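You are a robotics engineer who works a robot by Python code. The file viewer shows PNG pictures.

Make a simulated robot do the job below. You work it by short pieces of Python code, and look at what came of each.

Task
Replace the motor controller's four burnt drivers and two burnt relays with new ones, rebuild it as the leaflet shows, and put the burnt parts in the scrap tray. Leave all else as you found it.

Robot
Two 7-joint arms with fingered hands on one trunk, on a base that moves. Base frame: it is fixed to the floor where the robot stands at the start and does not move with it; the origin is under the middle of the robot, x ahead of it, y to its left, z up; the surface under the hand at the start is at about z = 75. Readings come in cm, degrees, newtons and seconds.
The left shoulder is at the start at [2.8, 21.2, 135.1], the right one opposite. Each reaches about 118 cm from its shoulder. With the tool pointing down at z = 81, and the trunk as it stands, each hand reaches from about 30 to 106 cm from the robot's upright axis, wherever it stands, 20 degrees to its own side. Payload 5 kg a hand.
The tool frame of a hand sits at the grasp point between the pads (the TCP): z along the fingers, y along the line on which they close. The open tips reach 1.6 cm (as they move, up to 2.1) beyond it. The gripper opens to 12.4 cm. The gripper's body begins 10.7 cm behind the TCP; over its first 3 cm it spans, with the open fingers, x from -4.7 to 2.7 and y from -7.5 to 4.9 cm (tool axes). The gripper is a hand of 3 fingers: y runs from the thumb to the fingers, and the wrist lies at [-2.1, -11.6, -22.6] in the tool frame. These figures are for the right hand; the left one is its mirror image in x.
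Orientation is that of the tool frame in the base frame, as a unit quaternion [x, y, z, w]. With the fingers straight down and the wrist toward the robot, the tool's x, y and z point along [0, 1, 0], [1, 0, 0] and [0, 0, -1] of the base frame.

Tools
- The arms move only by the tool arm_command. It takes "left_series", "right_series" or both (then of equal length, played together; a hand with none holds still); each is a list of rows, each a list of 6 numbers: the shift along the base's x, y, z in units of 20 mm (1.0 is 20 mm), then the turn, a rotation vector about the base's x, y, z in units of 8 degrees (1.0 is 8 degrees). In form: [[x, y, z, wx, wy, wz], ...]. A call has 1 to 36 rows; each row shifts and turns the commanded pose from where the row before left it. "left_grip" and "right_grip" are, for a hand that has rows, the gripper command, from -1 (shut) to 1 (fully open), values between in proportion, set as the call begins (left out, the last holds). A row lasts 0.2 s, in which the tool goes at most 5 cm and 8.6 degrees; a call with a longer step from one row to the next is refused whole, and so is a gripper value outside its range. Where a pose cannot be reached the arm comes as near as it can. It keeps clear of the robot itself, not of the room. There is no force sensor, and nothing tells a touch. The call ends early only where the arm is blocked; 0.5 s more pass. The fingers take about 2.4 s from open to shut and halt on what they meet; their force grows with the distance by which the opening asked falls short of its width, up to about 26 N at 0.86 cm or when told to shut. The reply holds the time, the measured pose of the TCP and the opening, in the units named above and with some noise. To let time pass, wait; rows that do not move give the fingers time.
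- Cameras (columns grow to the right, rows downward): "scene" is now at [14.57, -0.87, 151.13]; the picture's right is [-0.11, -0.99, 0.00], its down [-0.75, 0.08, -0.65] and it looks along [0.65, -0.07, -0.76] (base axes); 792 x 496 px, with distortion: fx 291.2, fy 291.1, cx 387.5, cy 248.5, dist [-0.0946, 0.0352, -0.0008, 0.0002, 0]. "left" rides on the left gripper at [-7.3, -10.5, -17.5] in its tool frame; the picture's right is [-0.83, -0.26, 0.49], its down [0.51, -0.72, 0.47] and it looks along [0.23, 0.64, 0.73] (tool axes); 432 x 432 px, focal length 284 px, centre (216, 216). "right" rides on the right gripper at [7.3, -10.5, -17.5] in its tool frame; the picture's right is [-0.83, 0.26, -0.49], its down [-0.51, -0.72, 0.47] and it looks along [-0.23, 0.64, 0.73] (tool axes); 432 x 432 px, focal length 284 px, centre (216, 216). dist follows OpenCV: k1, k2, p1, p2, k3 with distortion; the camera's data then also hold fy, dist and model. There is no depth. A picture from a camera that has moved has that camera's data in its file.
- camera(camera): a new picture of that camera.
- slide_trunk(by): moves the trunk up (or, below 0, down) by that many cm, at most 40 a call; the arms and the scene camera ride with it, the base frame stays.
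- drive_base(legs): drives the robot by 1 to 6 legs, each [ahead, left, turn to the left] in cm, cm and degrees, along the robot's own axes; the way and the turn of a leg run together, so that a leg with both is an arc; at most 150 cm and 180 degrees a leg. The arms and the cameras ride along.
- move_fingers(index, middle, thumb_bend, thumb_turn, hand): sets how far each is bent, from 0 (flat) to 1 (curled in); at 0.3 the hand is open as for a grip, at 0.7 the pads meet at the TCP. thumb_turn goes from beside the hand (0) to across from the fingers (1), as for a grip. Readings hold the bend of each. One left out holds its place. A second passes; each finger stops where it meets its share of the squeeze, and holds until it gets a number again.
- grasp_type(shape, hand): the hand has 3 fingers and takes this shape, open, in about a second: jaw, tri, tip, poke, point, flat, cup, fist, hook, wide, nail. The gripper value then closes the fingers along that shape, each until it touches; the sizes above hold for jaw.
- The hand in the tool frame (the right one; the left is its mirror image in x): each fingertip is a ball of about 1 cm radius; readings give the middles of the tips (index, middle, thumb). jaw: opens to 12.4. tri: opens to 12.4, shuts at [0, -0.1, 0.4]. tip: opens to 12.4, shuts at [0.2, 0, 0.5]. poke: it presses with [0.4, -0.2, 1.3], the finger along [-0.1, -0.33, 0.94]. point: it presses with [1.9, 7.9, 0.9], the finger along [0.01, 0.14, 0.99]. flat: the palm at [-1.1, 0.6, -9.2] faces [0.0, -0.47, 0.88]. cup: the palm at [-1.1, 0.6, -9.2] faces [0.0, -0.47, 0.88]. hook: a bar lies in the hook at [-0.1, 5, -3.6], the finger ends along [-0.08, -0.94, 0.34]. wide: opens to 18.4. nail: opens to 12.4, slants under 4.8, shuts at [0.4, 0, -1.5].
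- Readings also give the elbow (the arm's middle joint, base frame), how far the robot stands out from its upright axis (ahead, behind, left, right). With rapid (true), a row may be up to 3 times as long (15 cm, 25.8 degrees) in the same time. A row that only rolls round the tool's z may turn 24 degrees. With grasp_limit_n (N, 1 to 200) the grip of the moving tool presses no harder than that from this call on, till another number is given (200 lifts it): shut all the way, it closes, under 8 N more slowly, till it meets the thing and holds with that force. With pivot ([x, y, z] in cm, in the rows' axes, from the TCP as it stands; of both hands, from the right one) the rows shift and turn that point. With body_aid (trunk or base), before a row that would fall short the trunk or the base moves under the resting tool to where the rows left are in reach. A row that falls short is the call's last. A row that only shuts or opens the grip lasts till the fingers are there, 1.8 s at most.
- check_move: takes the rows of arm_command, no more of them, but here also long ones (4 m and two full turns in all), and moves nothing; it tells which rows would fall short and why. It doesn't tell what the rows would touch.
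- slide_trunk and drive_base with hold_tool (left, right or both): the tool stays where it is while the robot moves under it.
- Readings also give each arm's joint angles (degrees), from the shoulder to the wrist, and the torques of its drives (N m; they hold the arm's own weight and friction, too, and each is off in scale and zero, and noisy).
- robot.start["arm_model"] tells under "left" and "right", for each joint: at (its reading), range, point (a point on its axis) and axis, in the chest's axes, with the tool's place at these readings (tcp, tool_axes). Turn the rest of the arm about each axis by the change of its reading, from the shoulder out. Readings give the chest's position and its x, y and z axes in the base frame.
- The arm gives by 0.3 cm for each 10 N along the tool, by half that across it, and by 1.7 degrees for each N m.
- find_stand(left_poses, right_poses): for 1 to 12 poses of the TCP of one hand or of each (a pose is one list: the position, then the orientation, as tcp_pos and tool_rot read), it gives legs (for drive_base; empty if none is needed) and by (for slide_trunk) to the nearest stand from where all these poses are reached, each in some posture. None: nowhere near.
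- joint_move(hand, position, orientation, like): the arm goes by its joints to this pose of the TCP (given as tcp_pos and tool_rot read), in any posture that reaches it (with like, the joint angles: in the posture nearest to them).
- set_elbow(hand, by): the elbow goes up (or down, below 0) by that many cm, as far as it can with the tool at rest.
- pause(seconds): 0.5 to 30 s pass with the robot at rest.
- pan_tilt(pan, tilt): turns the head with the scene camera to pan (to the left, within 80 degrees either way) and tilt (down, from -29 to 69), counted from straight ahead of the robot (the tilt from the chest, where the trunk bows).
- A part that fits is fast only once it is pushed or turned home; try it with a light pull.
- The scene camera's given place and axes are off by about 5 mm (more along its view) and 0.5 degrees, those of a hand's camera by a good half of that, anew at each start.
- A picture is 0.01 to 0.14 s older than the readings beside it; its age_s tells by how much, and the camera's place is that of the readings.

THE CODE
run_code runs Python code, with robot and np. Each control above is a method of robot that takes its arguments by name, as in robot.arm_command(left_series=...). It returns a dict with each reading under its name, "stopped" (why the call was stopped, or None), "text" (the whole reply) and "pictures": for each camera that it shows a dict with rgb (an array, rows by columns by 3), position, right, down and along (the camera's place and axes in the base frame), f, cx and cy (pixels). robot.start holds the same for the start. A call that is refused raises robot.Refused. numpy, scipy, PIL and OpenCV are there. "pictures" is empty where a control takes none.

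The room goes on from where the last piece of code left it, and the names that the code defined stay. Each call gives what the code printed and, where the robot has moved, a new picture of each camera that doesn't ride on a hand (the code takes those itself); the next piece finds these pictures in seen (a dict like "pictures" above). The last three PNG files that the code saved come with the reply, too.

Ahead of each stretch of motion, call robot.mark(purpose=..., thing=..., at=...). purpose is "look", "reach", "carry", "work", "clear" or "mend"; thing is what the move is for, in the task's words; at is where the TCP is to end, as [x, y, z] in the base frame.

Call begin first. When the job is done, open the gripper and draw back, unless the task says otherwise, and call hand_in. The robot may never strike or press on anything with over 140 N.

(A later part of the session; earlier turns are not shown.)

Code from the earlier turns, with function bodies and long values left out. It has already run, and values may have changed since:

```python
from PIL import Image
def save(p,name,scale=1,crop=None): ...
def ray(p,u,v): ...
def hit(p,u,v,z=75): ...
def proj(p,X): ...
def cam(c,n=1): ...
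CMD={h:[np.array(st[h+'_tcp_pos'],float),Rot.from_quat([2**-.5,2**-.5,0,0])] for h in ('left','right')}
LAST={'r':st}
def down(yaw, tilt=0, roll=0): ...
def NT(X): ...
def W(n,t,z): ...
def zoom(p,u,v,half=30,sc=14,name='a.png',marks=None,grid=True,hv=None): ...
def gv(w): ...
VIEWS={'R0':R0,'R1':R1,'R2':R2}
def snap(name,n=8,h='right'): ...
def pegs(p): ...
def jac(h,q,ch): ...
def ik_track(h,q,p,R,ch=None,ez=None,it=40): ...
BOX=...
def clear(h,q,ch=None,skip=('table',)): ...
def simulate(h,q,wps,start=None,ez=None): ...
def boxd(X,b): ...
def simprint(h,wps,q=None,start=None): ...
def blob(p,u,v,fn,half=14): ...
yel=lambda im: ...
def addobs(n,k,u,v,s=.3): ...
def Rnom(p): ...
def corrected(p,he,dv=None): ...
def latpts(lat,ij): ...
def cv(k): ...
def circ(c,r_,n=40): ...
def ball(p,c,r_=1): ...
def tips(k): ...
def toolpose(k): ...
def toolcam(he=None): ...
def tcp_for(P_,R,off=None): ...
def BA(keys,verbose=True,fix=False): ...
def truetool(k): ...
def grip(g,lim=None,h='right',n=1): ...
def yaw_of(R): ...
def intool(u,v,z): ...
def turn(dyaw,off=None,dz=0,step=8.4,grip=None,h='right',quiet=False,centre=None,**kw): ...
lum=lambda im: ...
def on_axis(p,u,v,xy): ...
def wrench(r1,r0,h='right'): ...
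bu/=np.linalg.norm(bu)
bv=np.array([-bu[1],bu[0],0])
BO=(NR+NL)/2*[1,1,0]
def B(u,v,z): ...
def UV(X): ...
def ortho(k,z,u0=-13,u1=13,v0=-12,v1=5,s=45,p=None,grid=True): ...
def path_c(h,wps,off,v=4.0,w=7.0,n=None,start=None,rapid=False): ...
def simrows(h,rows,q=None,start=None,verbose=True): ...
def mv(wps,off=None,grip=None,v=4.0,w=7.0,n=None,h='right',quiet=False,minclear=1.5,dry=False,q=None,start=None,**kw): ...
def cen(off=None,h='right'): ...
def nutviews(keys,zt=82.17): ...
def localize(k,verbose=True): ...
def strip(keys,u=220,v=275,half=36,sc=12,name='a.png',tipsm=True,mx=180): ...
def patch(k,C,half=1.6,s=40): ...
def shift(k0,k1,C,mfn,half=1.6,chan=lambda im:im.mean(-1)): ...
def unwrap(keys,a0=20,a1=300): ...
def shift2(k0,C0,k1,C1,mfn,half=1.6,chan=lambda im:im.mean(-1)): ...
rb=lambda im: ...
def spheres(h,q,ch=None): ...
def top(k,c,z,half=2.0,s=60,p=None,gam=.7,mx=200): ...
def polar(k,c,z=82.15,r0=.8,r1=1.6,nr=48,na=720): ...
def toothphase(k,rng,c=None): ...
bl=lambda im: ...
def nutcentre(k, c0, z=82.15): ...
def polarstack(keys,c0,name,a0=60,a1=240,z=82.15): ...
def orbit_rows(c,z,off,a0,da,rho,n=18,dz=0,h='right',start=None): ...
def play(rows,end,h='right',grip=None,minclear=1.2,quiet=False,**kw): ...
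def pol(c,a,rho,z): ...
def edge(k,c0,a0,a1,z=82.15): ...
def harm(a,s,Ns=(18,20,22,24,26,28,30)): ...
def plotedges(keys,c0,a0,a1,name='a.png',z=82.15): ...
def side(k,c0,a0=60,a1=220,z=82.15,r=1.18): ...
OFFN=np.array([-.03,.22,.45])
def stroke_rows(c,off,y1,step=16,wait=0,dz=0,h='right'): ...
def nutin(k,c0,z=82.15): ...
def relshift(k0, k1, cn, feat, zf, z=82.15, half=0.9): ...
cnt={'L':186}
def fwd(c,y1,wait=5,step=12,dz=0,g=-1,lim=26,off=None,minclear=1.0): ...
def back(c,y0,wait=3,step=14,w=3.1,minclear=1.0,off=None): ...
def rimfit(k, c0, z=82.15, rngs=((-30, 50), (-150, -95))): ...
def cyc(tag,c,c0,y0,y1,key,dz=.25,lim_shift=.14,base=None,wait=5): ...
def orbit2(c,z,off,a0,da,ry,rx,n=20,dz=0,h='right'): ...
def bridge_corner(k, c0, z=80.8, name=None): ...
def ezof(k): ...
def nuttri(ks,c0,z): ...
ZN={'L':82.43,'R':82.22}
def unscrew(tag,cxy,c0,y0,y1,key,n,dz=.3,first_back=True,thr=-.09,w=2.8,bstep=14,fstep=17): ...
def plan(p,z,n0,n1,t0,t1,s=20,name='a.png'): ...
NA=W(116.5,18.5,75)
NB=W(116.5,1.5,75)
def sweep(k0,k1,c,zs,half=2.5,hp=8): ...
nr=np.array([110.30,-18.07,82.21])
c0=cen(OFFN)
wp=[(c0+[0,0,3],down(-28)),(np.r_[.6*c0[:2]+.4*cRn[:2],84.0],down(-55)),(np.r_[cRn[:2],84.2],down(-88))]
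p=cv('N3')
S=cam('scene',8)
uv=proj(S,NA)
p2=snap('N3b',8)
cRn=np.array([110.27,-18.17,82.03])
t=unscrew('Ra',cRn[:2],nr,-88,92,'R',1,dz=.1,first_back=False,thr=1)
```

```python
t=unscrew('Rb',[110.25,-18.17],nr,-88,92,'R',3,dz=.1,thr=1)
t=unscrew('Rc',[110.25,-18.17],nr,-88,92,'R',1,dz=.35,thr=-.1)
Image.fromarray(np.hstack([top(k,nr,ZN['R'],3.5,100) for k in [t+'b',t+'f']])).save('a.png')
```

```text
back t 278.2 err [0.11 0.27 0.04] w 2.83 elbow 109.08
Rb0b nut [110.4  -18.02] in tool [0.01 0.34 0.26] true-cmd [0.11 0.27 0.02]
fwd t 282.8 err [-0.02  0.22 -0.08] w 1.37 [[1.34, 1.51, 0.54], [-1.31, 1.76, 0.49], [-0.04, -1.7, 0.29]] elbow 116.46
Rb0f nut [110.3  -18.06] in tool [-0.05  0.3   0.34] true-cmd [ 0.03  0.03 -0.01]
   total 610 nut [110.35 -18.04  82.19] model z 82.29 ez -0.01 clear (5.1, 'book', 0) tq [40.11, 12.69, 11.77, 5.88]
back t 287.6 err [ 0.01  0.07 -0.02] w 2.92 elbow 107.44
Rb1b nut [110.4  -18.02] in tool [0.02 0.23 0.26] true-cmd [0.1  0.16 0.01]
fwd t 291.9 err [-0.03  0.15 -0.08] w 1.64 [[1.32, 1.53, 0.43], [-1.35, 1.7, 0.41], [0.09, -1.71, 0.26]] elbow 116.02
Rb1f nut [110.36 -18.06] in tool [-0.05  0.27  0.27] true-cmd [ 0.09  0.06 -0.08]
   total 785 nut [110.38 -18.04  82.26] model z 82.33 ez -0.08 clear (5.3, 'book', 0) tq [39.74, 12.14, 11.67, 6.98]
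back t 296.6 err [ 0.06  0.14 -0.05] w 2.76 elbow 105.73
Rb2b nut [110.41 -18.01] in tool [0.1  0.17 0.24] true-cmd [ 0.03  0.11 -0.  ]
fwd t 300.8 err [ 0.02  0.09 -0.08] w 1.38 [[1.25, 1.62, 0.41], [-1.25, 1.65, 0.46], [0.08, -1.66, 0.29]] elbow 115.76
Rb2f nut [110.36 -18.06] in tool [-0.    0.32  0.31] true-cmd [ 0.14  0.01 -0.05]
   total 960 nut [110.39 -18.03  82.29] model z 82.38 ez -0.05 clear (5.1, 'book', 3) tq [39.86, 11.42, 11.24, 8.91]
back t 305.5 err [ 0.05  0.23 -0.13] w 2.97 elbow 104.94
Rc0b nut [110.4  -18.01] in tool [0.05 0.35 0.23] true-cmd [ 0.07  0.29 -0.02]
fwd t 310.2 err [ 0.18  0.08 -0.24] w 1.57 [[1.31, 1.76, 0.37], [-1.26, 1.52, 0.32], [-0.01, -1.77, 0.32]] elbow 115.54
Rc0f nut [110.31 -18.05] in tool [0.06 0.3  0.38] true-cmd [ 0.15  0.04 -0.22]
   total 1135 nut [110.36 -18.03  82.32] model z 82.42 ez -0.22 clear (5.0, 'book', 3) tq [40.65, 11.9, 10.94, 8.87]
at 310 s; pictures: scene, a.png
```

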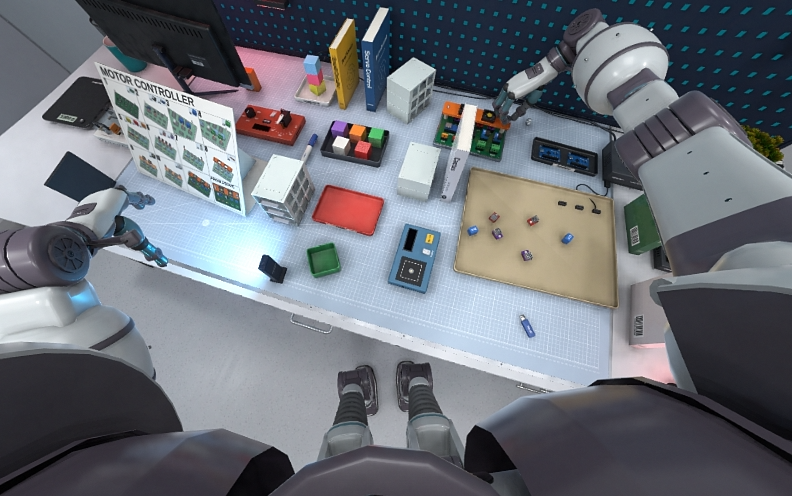

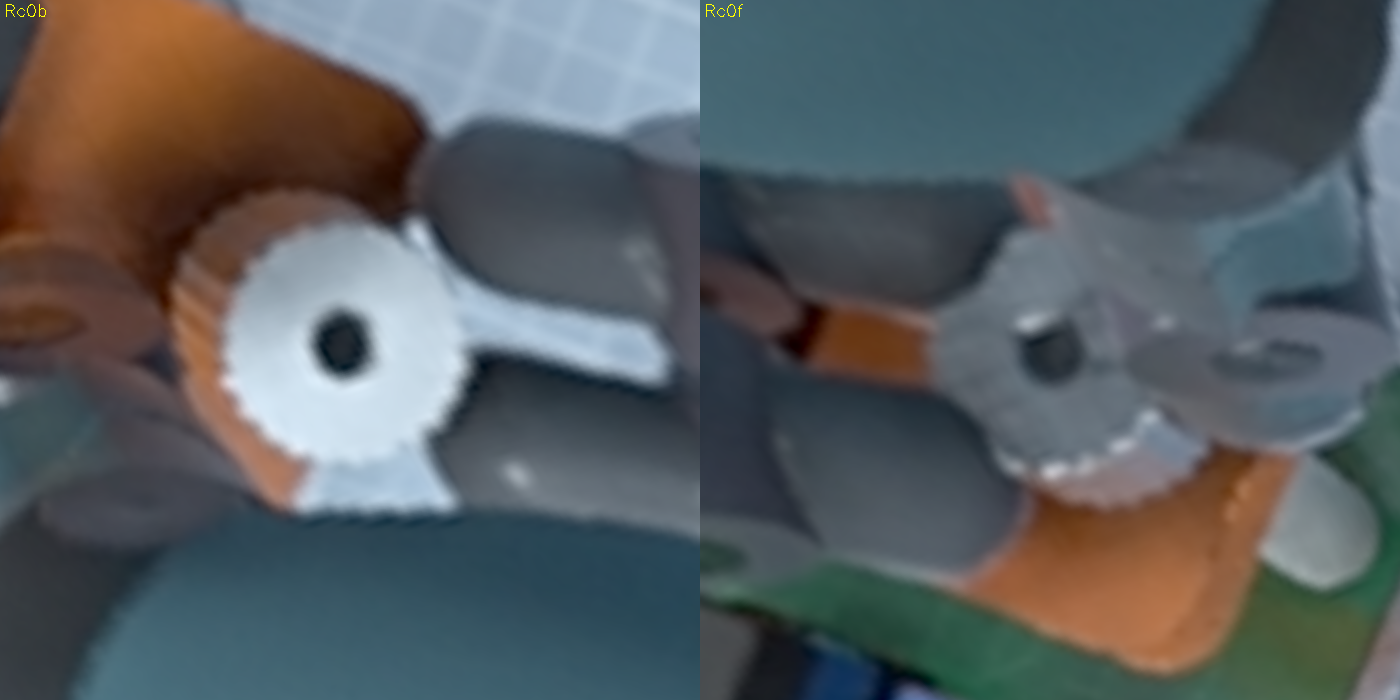

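```python
t=unscrew('Rd',[110.25,-18.17],nr,-88,92,'R',1,dz=.35,thr=-.1,bstep=11)
Image.fromarray(np.hstack([top(k,nr,ZN['R'],3.5,100) for k in ['Rc0f',t+'f']])).save('a.png')
```

```text
back t 315.7 err [ 0.03  0.12 -0.01] w 2.99 elbow 106.15
Rd0b nut [110.4  -18.02] in tool [0.03 0.25 0.25] true-cmd [0.09 0.18 0.  ]
fwd t 320.4 err [ 0.22  0.09 -0.27] w 1.51 [[1.2, 1.79, 0.44], [-1.29, 1.45, 0.43], [-0.03, -1.7, 0.3]] elbow 115.58
Rd0f nut [110.39 -18.11] in tool [0.05 0.31 0.3 ] true-cmd [ 0.21 -0.03 -0.3 ]
   total 1310 nut [110.39 -18.06  82.36] model z 82.46 ez -0.3 clear (5.1, 'book', 3) tq [41.66, 11.24, 12.02, 9.09]
at 320 s; pictures: scene, a.png
```

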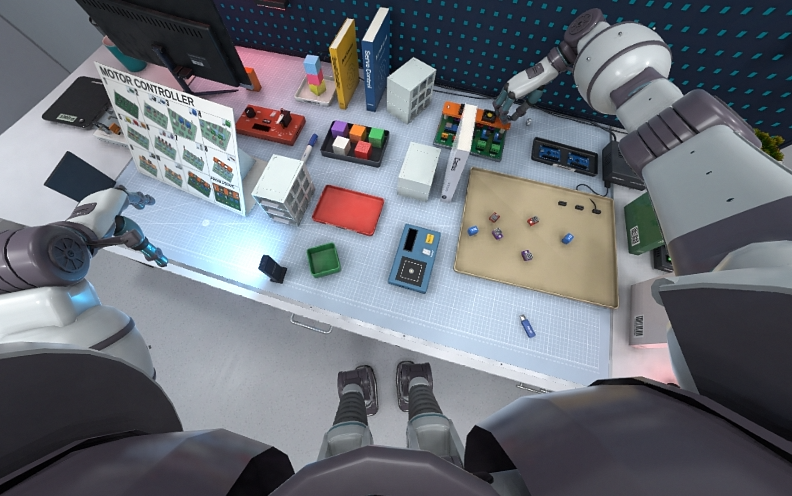

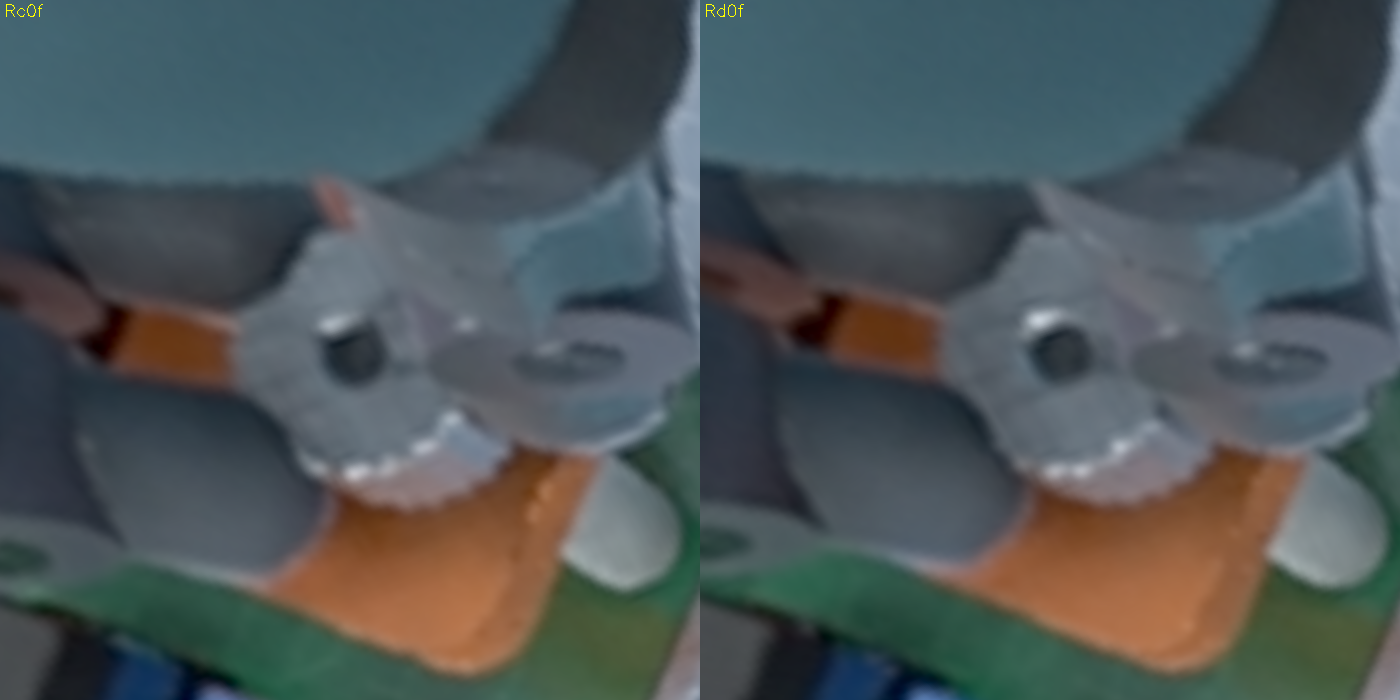

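```python
t=unscrew('Re',[110.25,-18.17],nr,-88,92,'R',2,dz=.35,thr=-.12,bstep=11)
Image.fromarray(np.hstack([top(k,nr,ZN['R'],3.5,100) for k in ['Rd0f',t+'f']])).save('a.png')
```

```text
back t 326.0 err [-0.11  0.25 -0.09] w 2.93 elbow 107.87
Re0b nut [110.39 -18.02] in tool [0.04 0.29 0.23] true-cmd [ 0.07  0.22 -0.02]
fwd t 330.2 err [ 0.18  0.08 -0.34] w 1.33 [[1.17, 1.71, 0.5], [-1.27, 1.61, 0.4], [0.03, -1.7, 0.3]] elbow 116.28
Re0f nut [110.34 -18.03] in tool [0.03 0.31 0.39] true-cmd [ 0.15  0.05 -0.21]
   total 1485 nut [110.36 -18.03  82.43] model z 82.5 ez -0.21 clear (5.5, 'book', 0) tq [40.52, 10.18, 12.4, 8.11]
back t 335.7 err [ 0.01  0.23 -0.15] w 2.89 elbow 109.59
Re1b nut [110.41 -18.01] in tool [0.09 0.3  0.2 ] true-cmd [ 0.04  0.24 -0.05]
fwd t 340.4 err [ 0.07  0.35 -0.01] w 1.32 [[1.38, 1.64, 0.42], [-1.44, 1.37, 0.5], [-0.03, -1.75, 0.3]] elbow 116.92
Re1f nut [110.44 -17.74] in tool [-0.03  0.42  0.6 ] true-cmd [0.19 0.23 0.  ]
   total 1660 nut [110.42 -17.88  82.66] model z 82.54 ez 0.0 clear (5.4, 'book', 0) tq [37.5, 12.89, 10.71, 4.77]
may be free
at 340 s; pictures: scene, a.png
```

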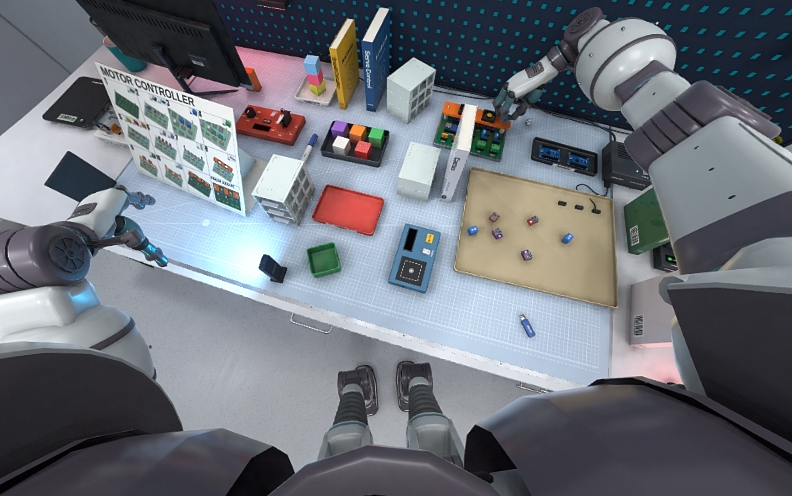

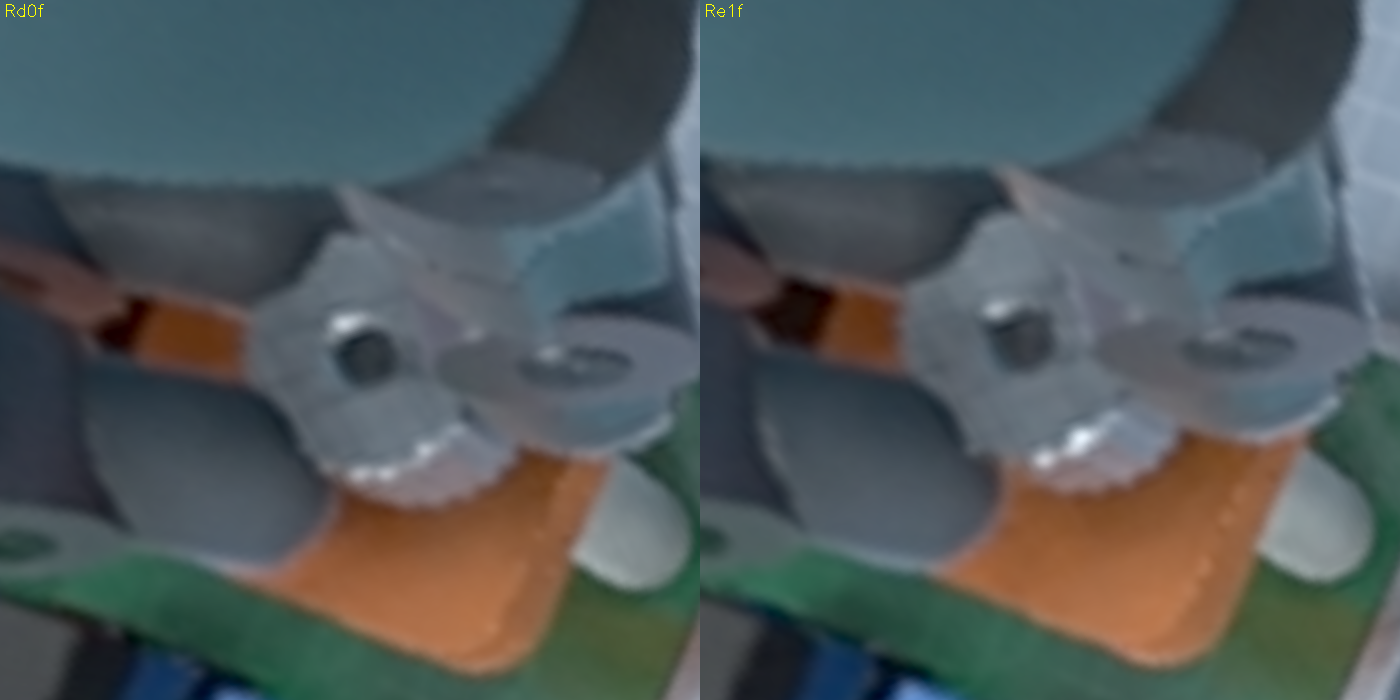

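```python
OFFB=np.array([0,.27,1.6])
robot.mark(purpose='carry',thing='right knurled nut',at=tcp_for(NB,down(-60),OFFB).round(1).tolist())
r=mv([(cen(OFFB)+[0,0,1.7],None)],off=OFFB,v=.9); snap('N4',4); localize('N4')
wp=[(W(112,17,83.6),down(45)),(W(116,4,80.5),down(-40)),(NB+[0,0,1.3],down(-60))]
mv(wp,off=OFFB,dry=True,w=8.4)
save(VIEWS['N4'],'r.png',2)
```

```text
sim rows 2 min clear (4.4, 'wall', 2) at 0 ikerr 0.01 limit margin [96. 61. 87. 33. 59. 29. 67.] end q [  74.   39.  -60.   37.  105.  -86. -104.] elbow [ 73.5   6.4 117.6]
right t 341.4 tcp [110.31, -18.32, 84.84] err [0.08 0.07 0.04] [-0.2  0.2 -0.4] w 1.34 elbow [70.26, -22.07, 117.49] q [73.9, 39.3, -59.6, 37.6, 104.6, -85.1, -102.6]
   tips [1.38, 1.64, 0.42] [0.02, -1.66, 0.32] tq [38.12, 13.15, 11.53, 5.05, 1.54, -1.1, 0.32]
N4 pegs 3 rms 0.33 dv [-0.    0.04 -0.03  0.01  0.01  0.01] true [110.25 -18.28  84.7 ] true-cmd [ 0.02  0.11 -0.1 ] [-0.2   0.05 -0.45]
sim rows 20 min clear (3.5, 'wall', 21) at 16 ikerr 0.01 limit margin [97. 64. 82. 36. 58. 32. 72.] end q [ 61.  54. -63.  59.  35. -58.  79.] elbow [ 66.5  -6.4 115.9]
at 341 s; pictures: scene, r.png
```

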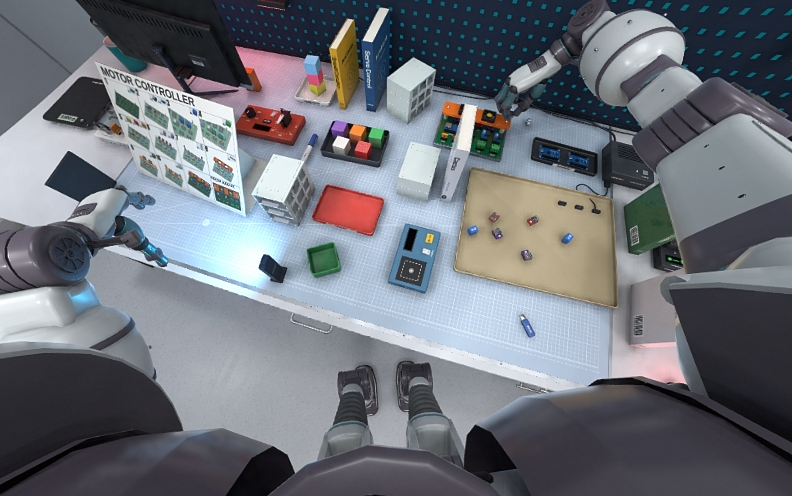

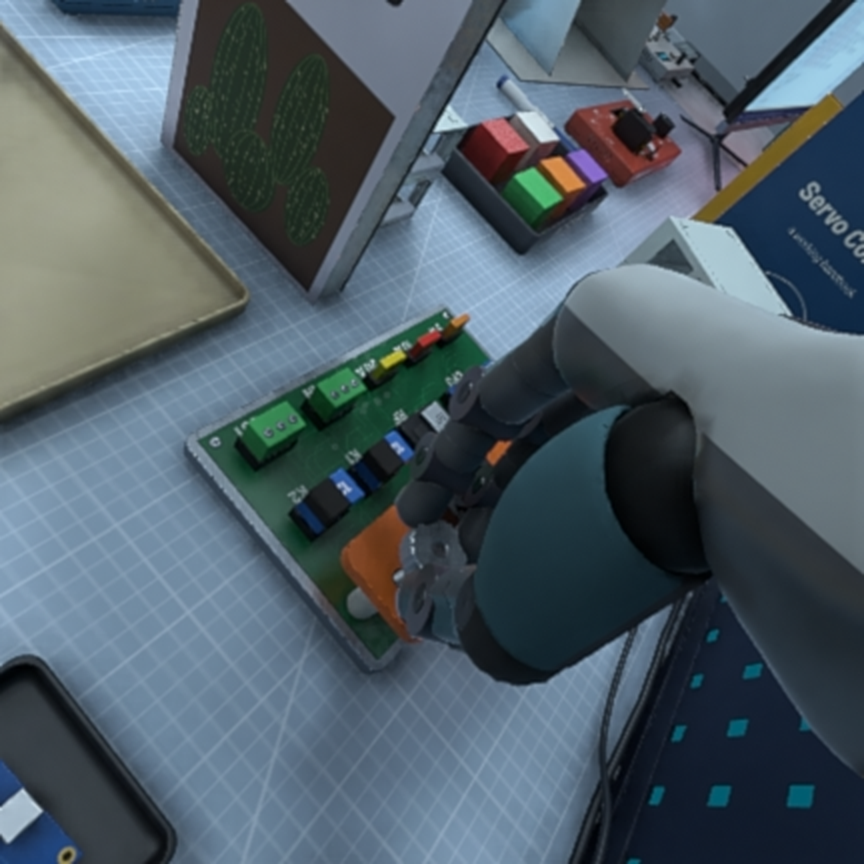

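```python
r=mv(wp+[(NB+[0,0,-.12],None)],off=OFFB,w=8.4,v=[4,4,3,.8]); snap('N5'); nutin('N5',NB,76.33); print(truetool('N5')[0])
Image.fromarray(top('N5',NB,76.33,3.5,100)).save('a.png')
```

```text
sim rows 22 min clear (2.7, 'btray', 20) at 21 ikerr 0.01 limit margin [97. 64. 82. 36. 58. 32. 72.] end q [ 61.  53. -63.  57.  35. -56.  79.] elbow [ 66.6  -5.7 115.2]
right t 346.2 tcp [108.19, -42.53, 76.67] err [-0.03  0.06  0.19] [-0.3 -0.2 -0.5] w 1.22 elbow [59.74, -30.76, 115.22] q [61.6, 53.5, -65.0, 57.3, 35.3, -56.5, 80.4]
   tips [1.29, 1.74, 0.5] [0.02, -1.66, 0.32] tq [26.53, 22.32, 12.71, 2.53, -0.26, -0.39, 0.33]
N5 nut [108.58 -42.62] in tool [0.21 0.4  0.33] true-cmd [-0.02  0.22  0.18]
[108.19997615 -42.3694707   76.65744104]
at 346 s; pictures: scene, a.png
```

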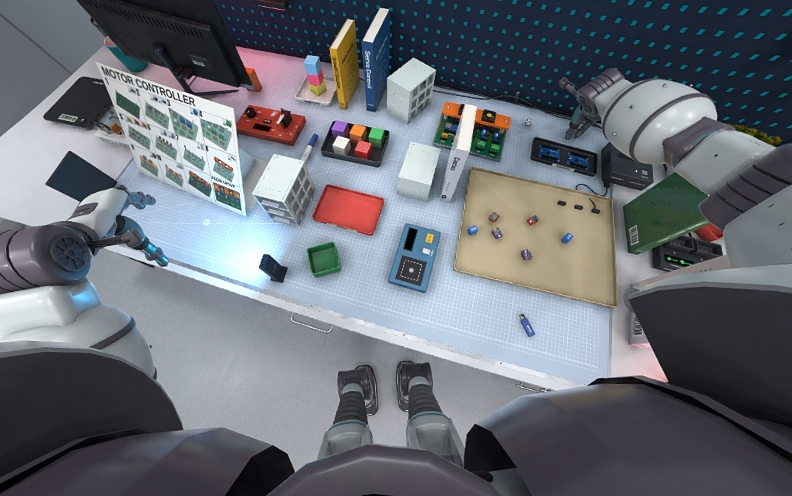

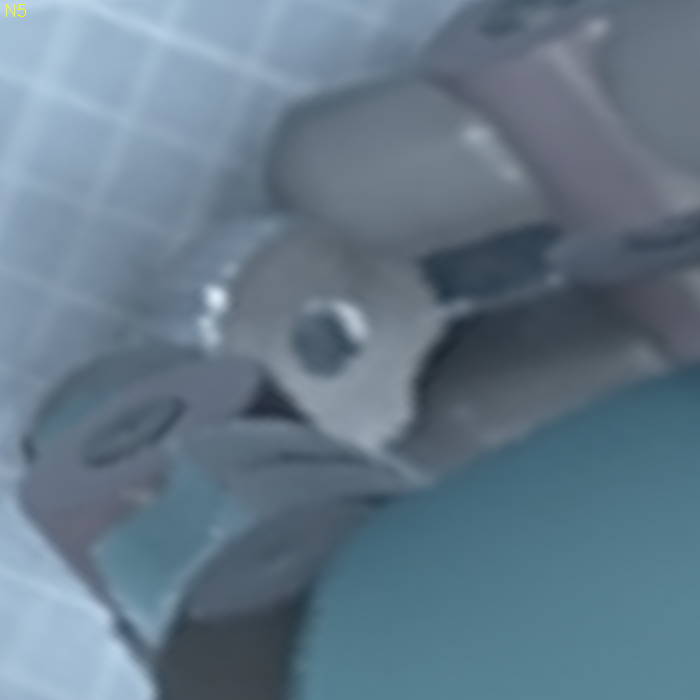

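```python
robot.mark(purpose='clear',thing='right knurled nut',at=(CMD['right'][0]+[0,0,2.5]).round(1).tolist())
r=grip(gv(4.6)); snap('N6',4); cB=nutin('N6',NB,76.33)
TH=np.array([0,-3.35,.3]); print(r['right_fingertips'])
r=mv([(cen(TH)+[0,0,2.2],None)],off=TH,v=.8,minclear=1.0); snap('N7',4); nutin('N7',cB,76.33)
wp=[(W(116.5,12.5,78.2),down(-84)),(W(116.5,14.5,77.15),down(-88))]
robot.mark(purpose='mend',thing='left knurled nut',at=tcp_for(wp[-1][0],wp[-1][1],TH).round(1).tolist())
r=mv(wp,off=TH,w=8.4,v=[3.5,1.5]); p=snap('N8'); localize('N8'); save(p,'r.png',2)
pt,Rt=truetool('N8'); print('thumb',NT(pt+Rt.apply(r['right_fingertips'][2])))
Image.fromarray(top('N8',W(116.5,16.8,76.2),76.22,3.5,100)).save('a.png')
```

```text
grip 347.9 5.46 [[1.23, 3.47, 0.53], [-1.28, 3.53, 0.49], [-0.03, -4.12, 0.3]] [108.23, -42.56, 76.63] None
N6 nut [108.49 -42.39] in tool [0.25 0.12 0.27] true-cmd [-0.    0.17  0.12]
[[1.23, 3.47, 0.53], [-1.28, 3.53, 0.49], [-0.03, -4.12, 0.3]]
sim rows 4 min clear (3.1, 'btray', 20) at 0 ikerr 0.01 limit margin [108.  77.  82.  56. 128.  57.  92.] end q [ 62.  55. -65.  60.  36. -58.  79.] elbow [ 66.6  -6.8 116.6]
right t 349.1 tcp [108.16, -42.41, 78.64] err [-0.06  0.18 -0.04] [-0.2 -0.1 -0.3] w 4.41 elbow [59.04, -31.55, 116.27] q [62.1, 55.0, -64.3, 60.2, 35.7, -58.5, 80.1]
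   tips [1.19, 3.21, 0.4] [0.0, -3.33, 0.3] tq [29.69, 23.15, 16.16, 2.09, -0.78, -0.12, 0.23]
N7 nut [108.44 -42.42] in tool [0.18 0.23 2.3 ] true-cmd [-0.05  0.28 -0.05]
sim rows 6 min clear (1.7, 'wall', 14) at 5 ikerr 0.01 limit margin [101.  61.  83.  42. 129.  38.  71.] end q [ 69.  38. -63.  44.  30. -77. 101.] elbow [ 71.7   6.4 113.9]
right t 350.8 tcp [113.37, -33.95, 77.35] err [-0.04  0.19 -0.1 ] [-0.1  0.1 -0.4] w 4.44 elbow [69.4, -21.09, 113.6] q [68.6, 38.0, -63.5, 44.1, 30.5, -77.5, 101.2]
   tips [1.19, 3.21, 0.4] [0.01, -3.51, 0.29] tq [36.69, 15.19, 11.22, 4.0, -1.09, -0.52, 0.27]
N8 pegs 13 rms 0.29 dv [-0.07  0.07 -0.12 -0.    0.06 -0.06] true [113.38 -33.96  77.42] true-cmd [-0.02  0.18 -0.03] [-0.08  0.08 -0.52]
thumb [116.4  14.8  77.1]
at 351 s; pictures: scene, r.png, a.png
```

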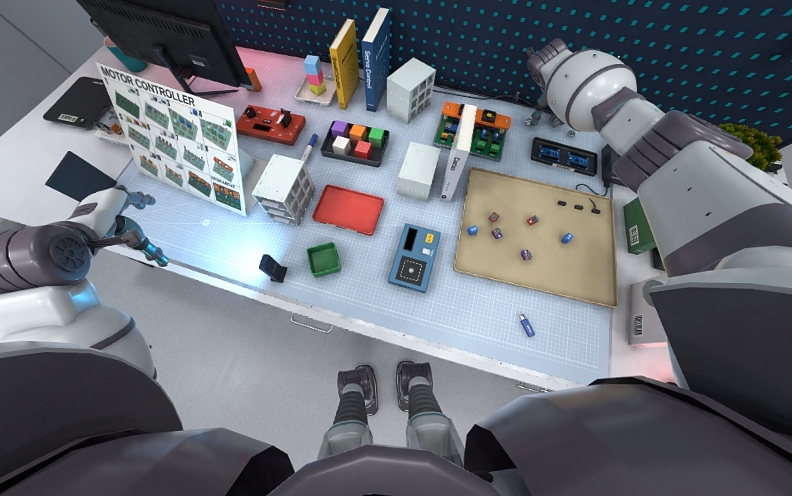

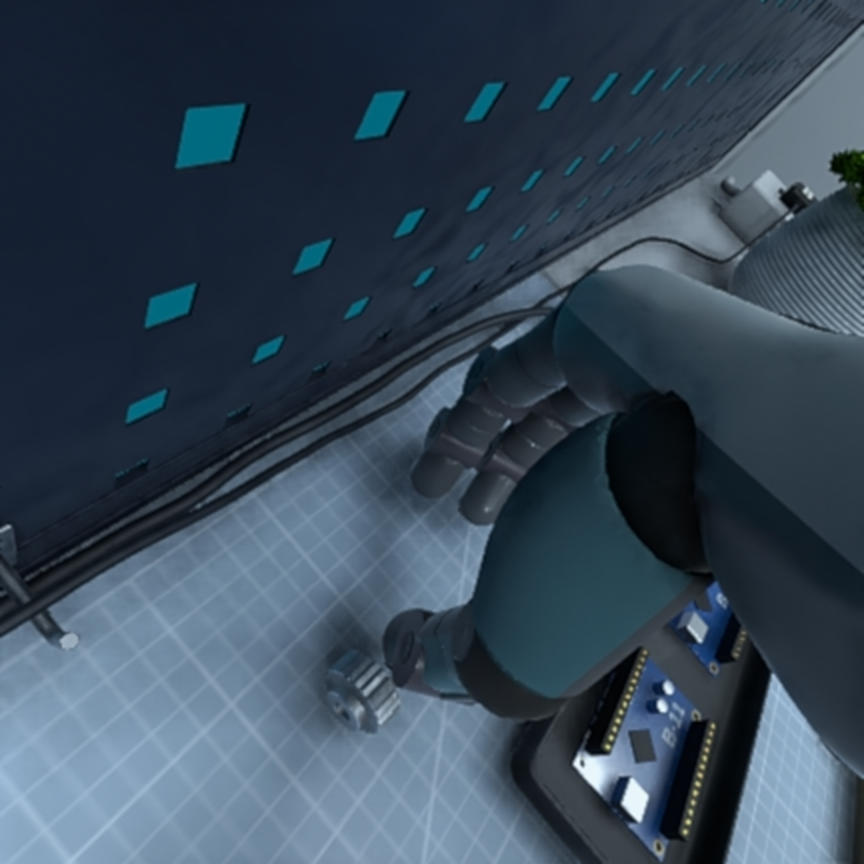

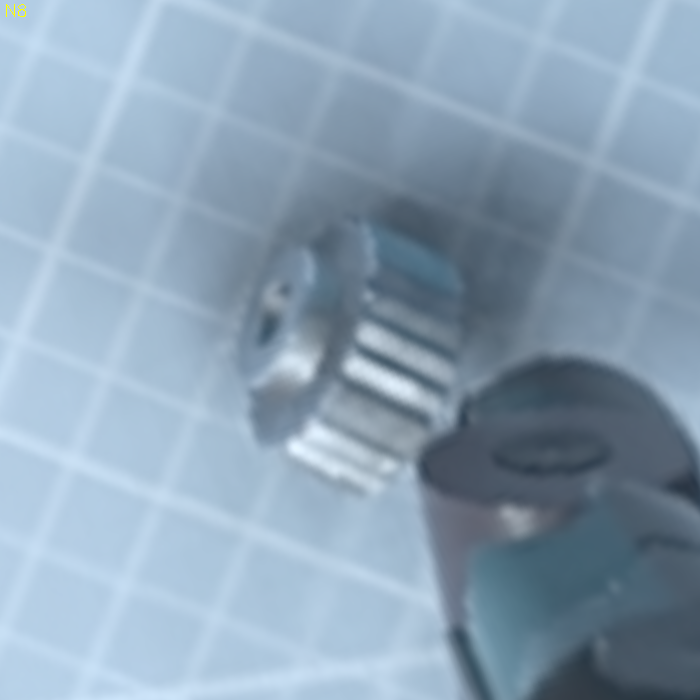

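```python
def tri2(pairs):
    A=np.zeros((3,3));b=np.zeros(3)
    for k,u,v in pairs:
        o,d=ray(cv(k) if isinstance(k,str) and not k.startswith('S') else (VIEWS[k] if isinstance(k,str) else k),u,v); d=d/np.linalg.norm(d); M=np.eye(3)-np.outer(d,d); A+=M; b+=M@o
    X=np.linalg.solve(A,b); return X
hk=tri2([('N0',208.5,188),('N8',34,320),('N3',115,166)]); print('hook tip',NT(hk))
BOX['hook']=((NT(hk)[0]-.5,NT(hk)[1]-.7,NT(hk)[2]-1.5),(127,NT(hk)[1]+.7,NT(hk)[2]+1))
d=np.array([np.cos(np.radians(63)),np.sin(np.radians(63)),0]); c0=cen(TH)
wp=[(c0+d*1.75+[0,0,.15],None)]
robot.mark(purpose='mend',thing='left knurled nut',at=tcp_for(wp[-1][0],CMD['right'][1],TH).round(1).tolist())
r=mv(wp,off=TH,v=.45,minclear=1.0); p=snap('N9'); localize('N9')
Image.fromarray(top('N9',W(116.5,17.8,76.2),76.33,3.5,100)).save('a.png')
```

```text
hook tip [123.1  22.2  78.5]
sim rows 6 min clear (1.5, 'wall', 14) at 5 ikerr 0.0 limit margin [101.  60.  83.  42. 133.  37.  71.] end q [ 69.  37. -64.  44.  30. -78. 101.] elbow [ 72.    7.6 113.9]
right t 352.3 tcp [114.34, -32.32, 77.6] err [0.14 0.26 0.  ] [-0.1  0.1 -0.4] w 4.44 elbow [69.93, -20.17, 113.56] q [69.0, 36.7, -63.5, 43.5, 29.9, -78.2, 101.5]
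   tips [1.19, 3.21, 0.4] [0.01, -3.51, 0.29] tq [37.68, 14.9, 11.32, 3.7, -1.17, -0.76, 0.38]
N9 pegs 14 rms 0.33 dv [-0.15  0.06  0.01 -0.01  0.05 -0.11] true [114.17 -32.4   77.5 ] true-cmd [-0.03  0.18 -0.1 ] [-0.07  0.15 -0.48]
at 352 s; pictures: scene, a.png
```

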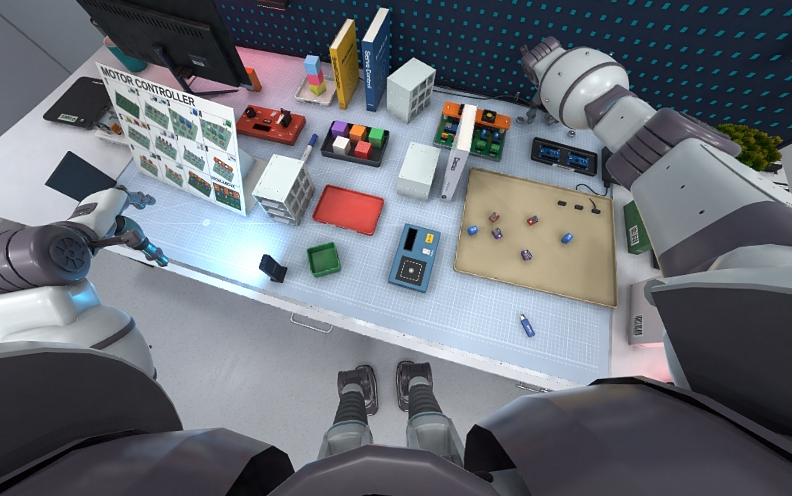

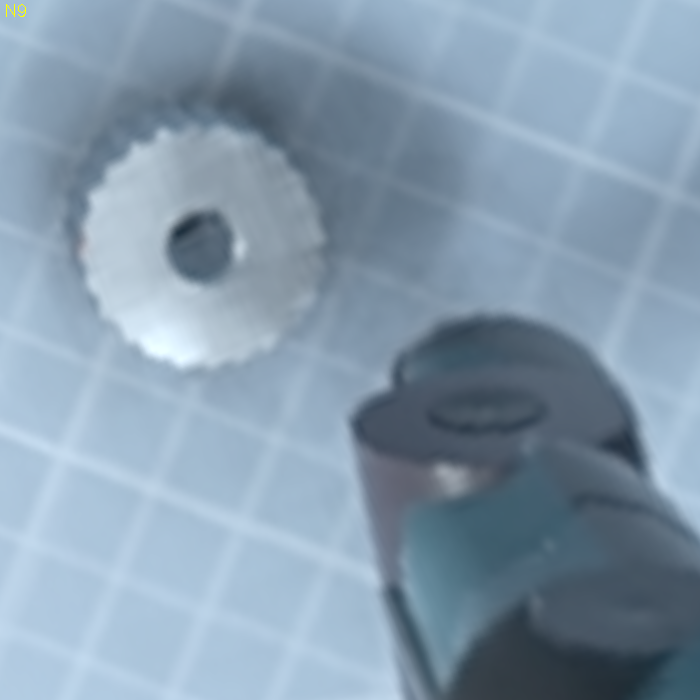

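```python
cA=nutcentre('N9',W(116.9,19.55,75),76.33); cB=np.array([108.46,-42.41]); print(NT(np.r_[cA,76.33]),NT(np.r_[cB,76.33]))
SL=np.array([117.62,-.79]); SR=np.array([110.36,-18.05]); BC=(SL+SR)/2; BY=np.degrees(np.arctan2(*(SL-SR)[::-1]))-90; print(BC,BY)
OFF0=np.array([0,0,.4])
robot.mark(purpose='reach',thing='orange bridge',at=[BC[0].round(1),BC[1].round(1),81.0])
c0=cen(OFF0)
wp=[(c0+[-1,0,4.5],down(-78)),(W(111,25,85),down(-45)),(np.r_[BC-[.05,.1],83.3],down(BY))]
r=mv(wp,off=OFF0,w=8.4,grip=gv(7.0),minclear=1.0); p=snap('B0'); localize('B0'); save(p,'r.png',2)
q,e=mv([(np.r_[BC-[.05,.1],80.45],None)],off=OFF0,dry=True)
```

```text
[116.9  19.5  76.3] [116.4   1.9  76.3]
[113.99  -9.42] -22.812874402827816
sim rows 9 min clear (2.9, 'wall', 14) at 0 ikerr 0.0 limit margin [101.  64.  77.  49. 131.  36.  73.] end q [ 67.  48. -70.  82.  33. -61.  67.] elbow [ 69.7  -0.9 115.7]
right t 354.8 tcp [114.04, -9.5, 83.56] err [ 0.1   0.02 -0.14] [ 0.   0.  -0.4] w 6.85 elbow [64.43, -27.5, 115.88] q [67.8, 47.6, -70.6, 82.3, 33.0, -61.3, 68.2]
   tips [1.2, 4.49, 0.46] [-0.01, -4.56, 0.38] tq [34.24, 14.08, 19.13, 5.72, -0.74, 0.27, 0.42]
B0 pegs 24 rms 0.79 dv [ 0.01 -0.13  0.01 -0.01  0.11  0.26] true [113.9   -9.48  83.63] true-cmd [-0.04  0.04 -0.07] [ 0.01  0.13 -0.31]
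sim rows 1 min clear (1.2, 'book', 0) at 0 ikerr 0.0 limit margin [104.  70.  76.  64. 132.  56. 104.] end q [ 66.  47. -71.  80.  32. -59.  68.] elbow [ 69.6  -0.2 114.8]
at 355 s; pictures: scene, r.png
```

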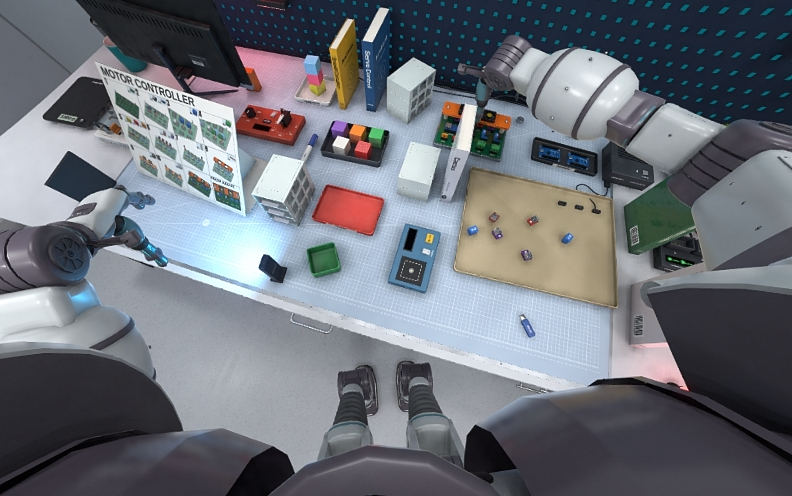

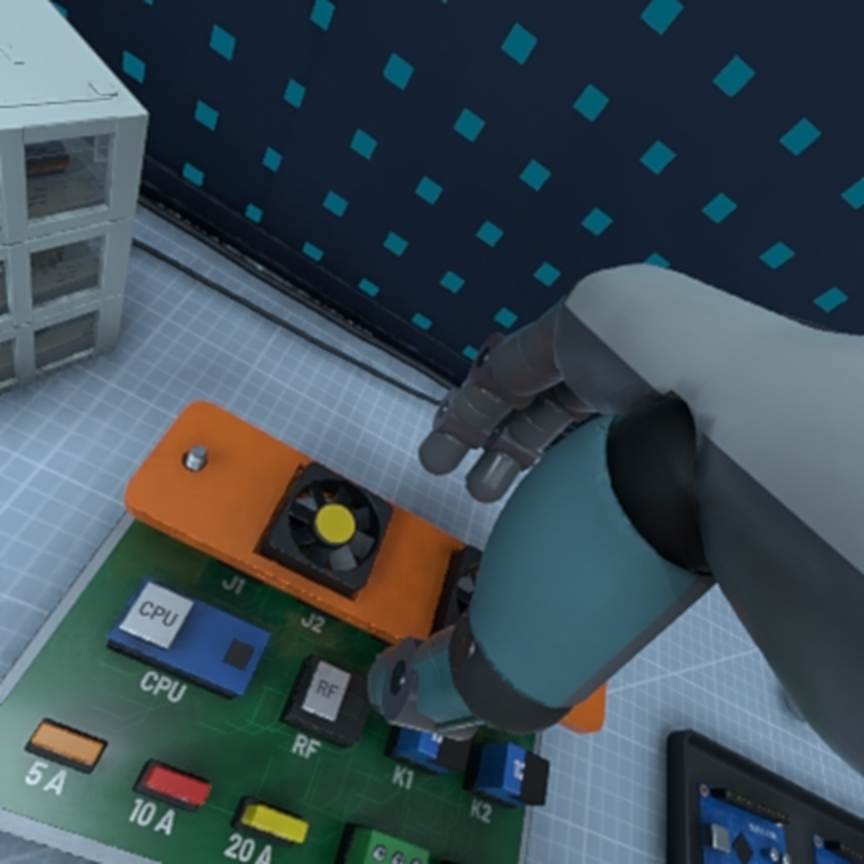

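```python
print(bu,bv,BO)
def setboard(SL,SR):
    global bu,bv,BO,BY,BC
    BC=(SL+SR)/2; d=(SR-SL)/np.linalg.norm(SR-SL); bu=np.r_[d,0]; bv=np.array([-d[1],d[0],0]); BO=np.r_[BC,0]; BY=np.degrees(np.arctan2(bv[1],bv[0]))
setboard(SL,SR); print(bu,bv,BY)
Image.fromarray(ortho('B0',80.8,-12,12,-6,5,60)).save('a.png')
```

```text
[-0.34529624 -0.93849375 -0.        ] [ 0.93849375 -0.34529624  0.        ] [114.35478524  -8.81139427   0.        ]
[-0.38772272 -0.92177605  0.        ] [ 0.92177605 -0.38772272  0.        ] -22.812874402827827
at 355 s; pictures: a.png
```

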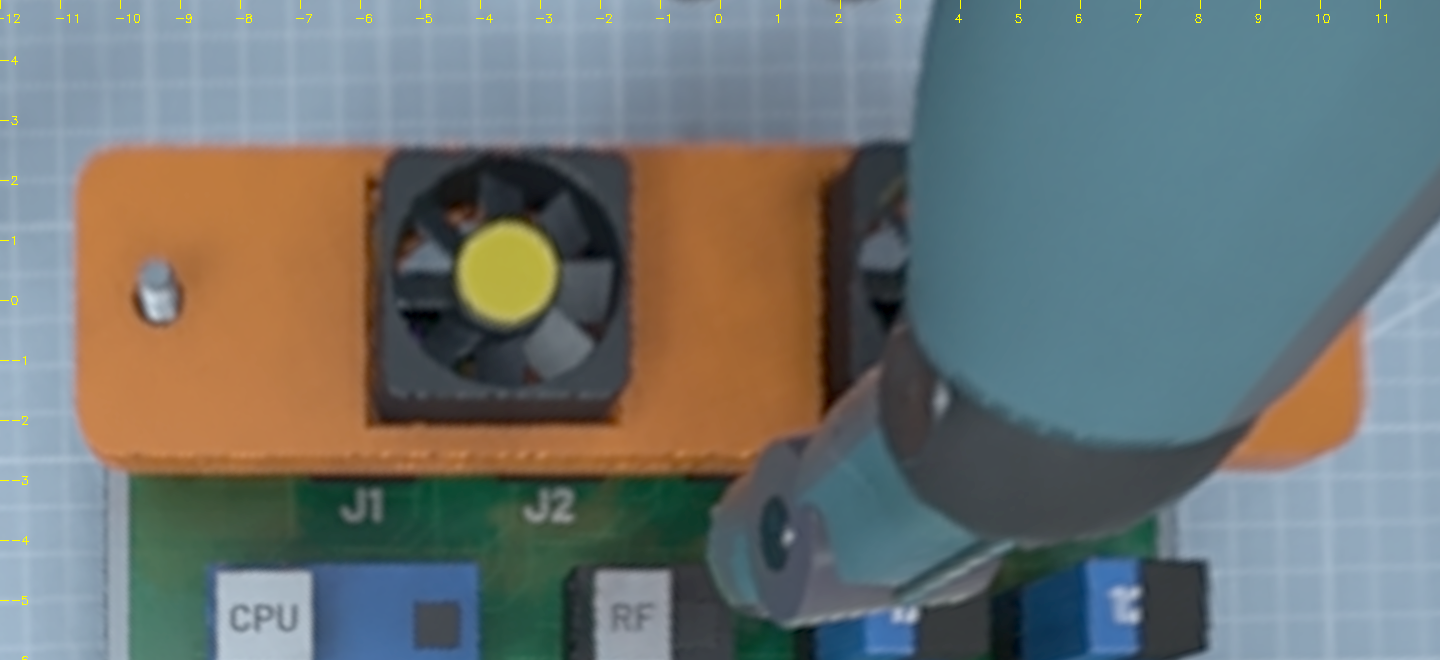

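```python
r=mv([(np.r_[BC-[.05,.1],80.47],None)],off=OFF0,v=1.5,minclear=1.0); rF=r; snap('B1',4); localize('B1'); print(UV(truetool('B1')[0]))
r=grip(-1,16); r=LAST['r']; p=snap('B2'); localize('B2'); print(UV(truetool('B2')[0]),wrench(r,rF)[0]); save(p,'r.png',2)
Image.fromarray(ortho('B2',80.8,-12,12,-6,5,60)).save('a.png')
```

```text
sim rows 2 min clear (1.2, 'book', 0) at 1 ikerr 0.0 limit margin [103.  70.  76.  63. 131.  55. 104.] end q [ 66.  47. -71.  80.  32. -59.  68.] elbow [ 69.6  -0.2 114.8]
right t 355.6 tcp [113.94, -9.32, 80.73] err [-0.    0.2  -0.14] [-0.2  0.  -0.6] w 6.85 elbow [64.49, -26.72, 114.61] q [66.1, 46.4, -70.6, 80.1, 31.5, -59.3, 68.7]
   tips [1.2, 4.49, 0.46] [-0.01, -4.56, 0.38] tq [34.31, 13.81, 18.29, 4.98, -0.76, 0.06, 0.29]
B1 pegs 19 rms 0.77 dv [-0.11 -0.05 -0.03  0.03  0.06  0.04] true [113.88  -9.4   80.77] true-cmd [-0.06  0.12 -0.1 ] [-0.05  0.13 -0.43]
[ 0.02590386 -0.10863019 80.76916118]
grip 357.1 4.8 [[1.18, 3.35, 0.39], [-1.21, 3.24, 0.53], [-0.01, -3.44, 0.26]] [113.98, -9.33, 80.69] None
B2 pegs 19 rms 0.77 dv [-0.18 -0.07 -0.04  0.02  0.07  0.02] true [113.91  -9.4   80.85] true-cmd [-0.03  0.12 -0.02] [ 0.01  0.29 -0.45]
[ 0.00935984 -0.07879223 80.84742693] [-3.83  0.85  2.27 -0.07 -0.57 -0.07]
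at 357 s; pictures: scene, r.png, a.png
```

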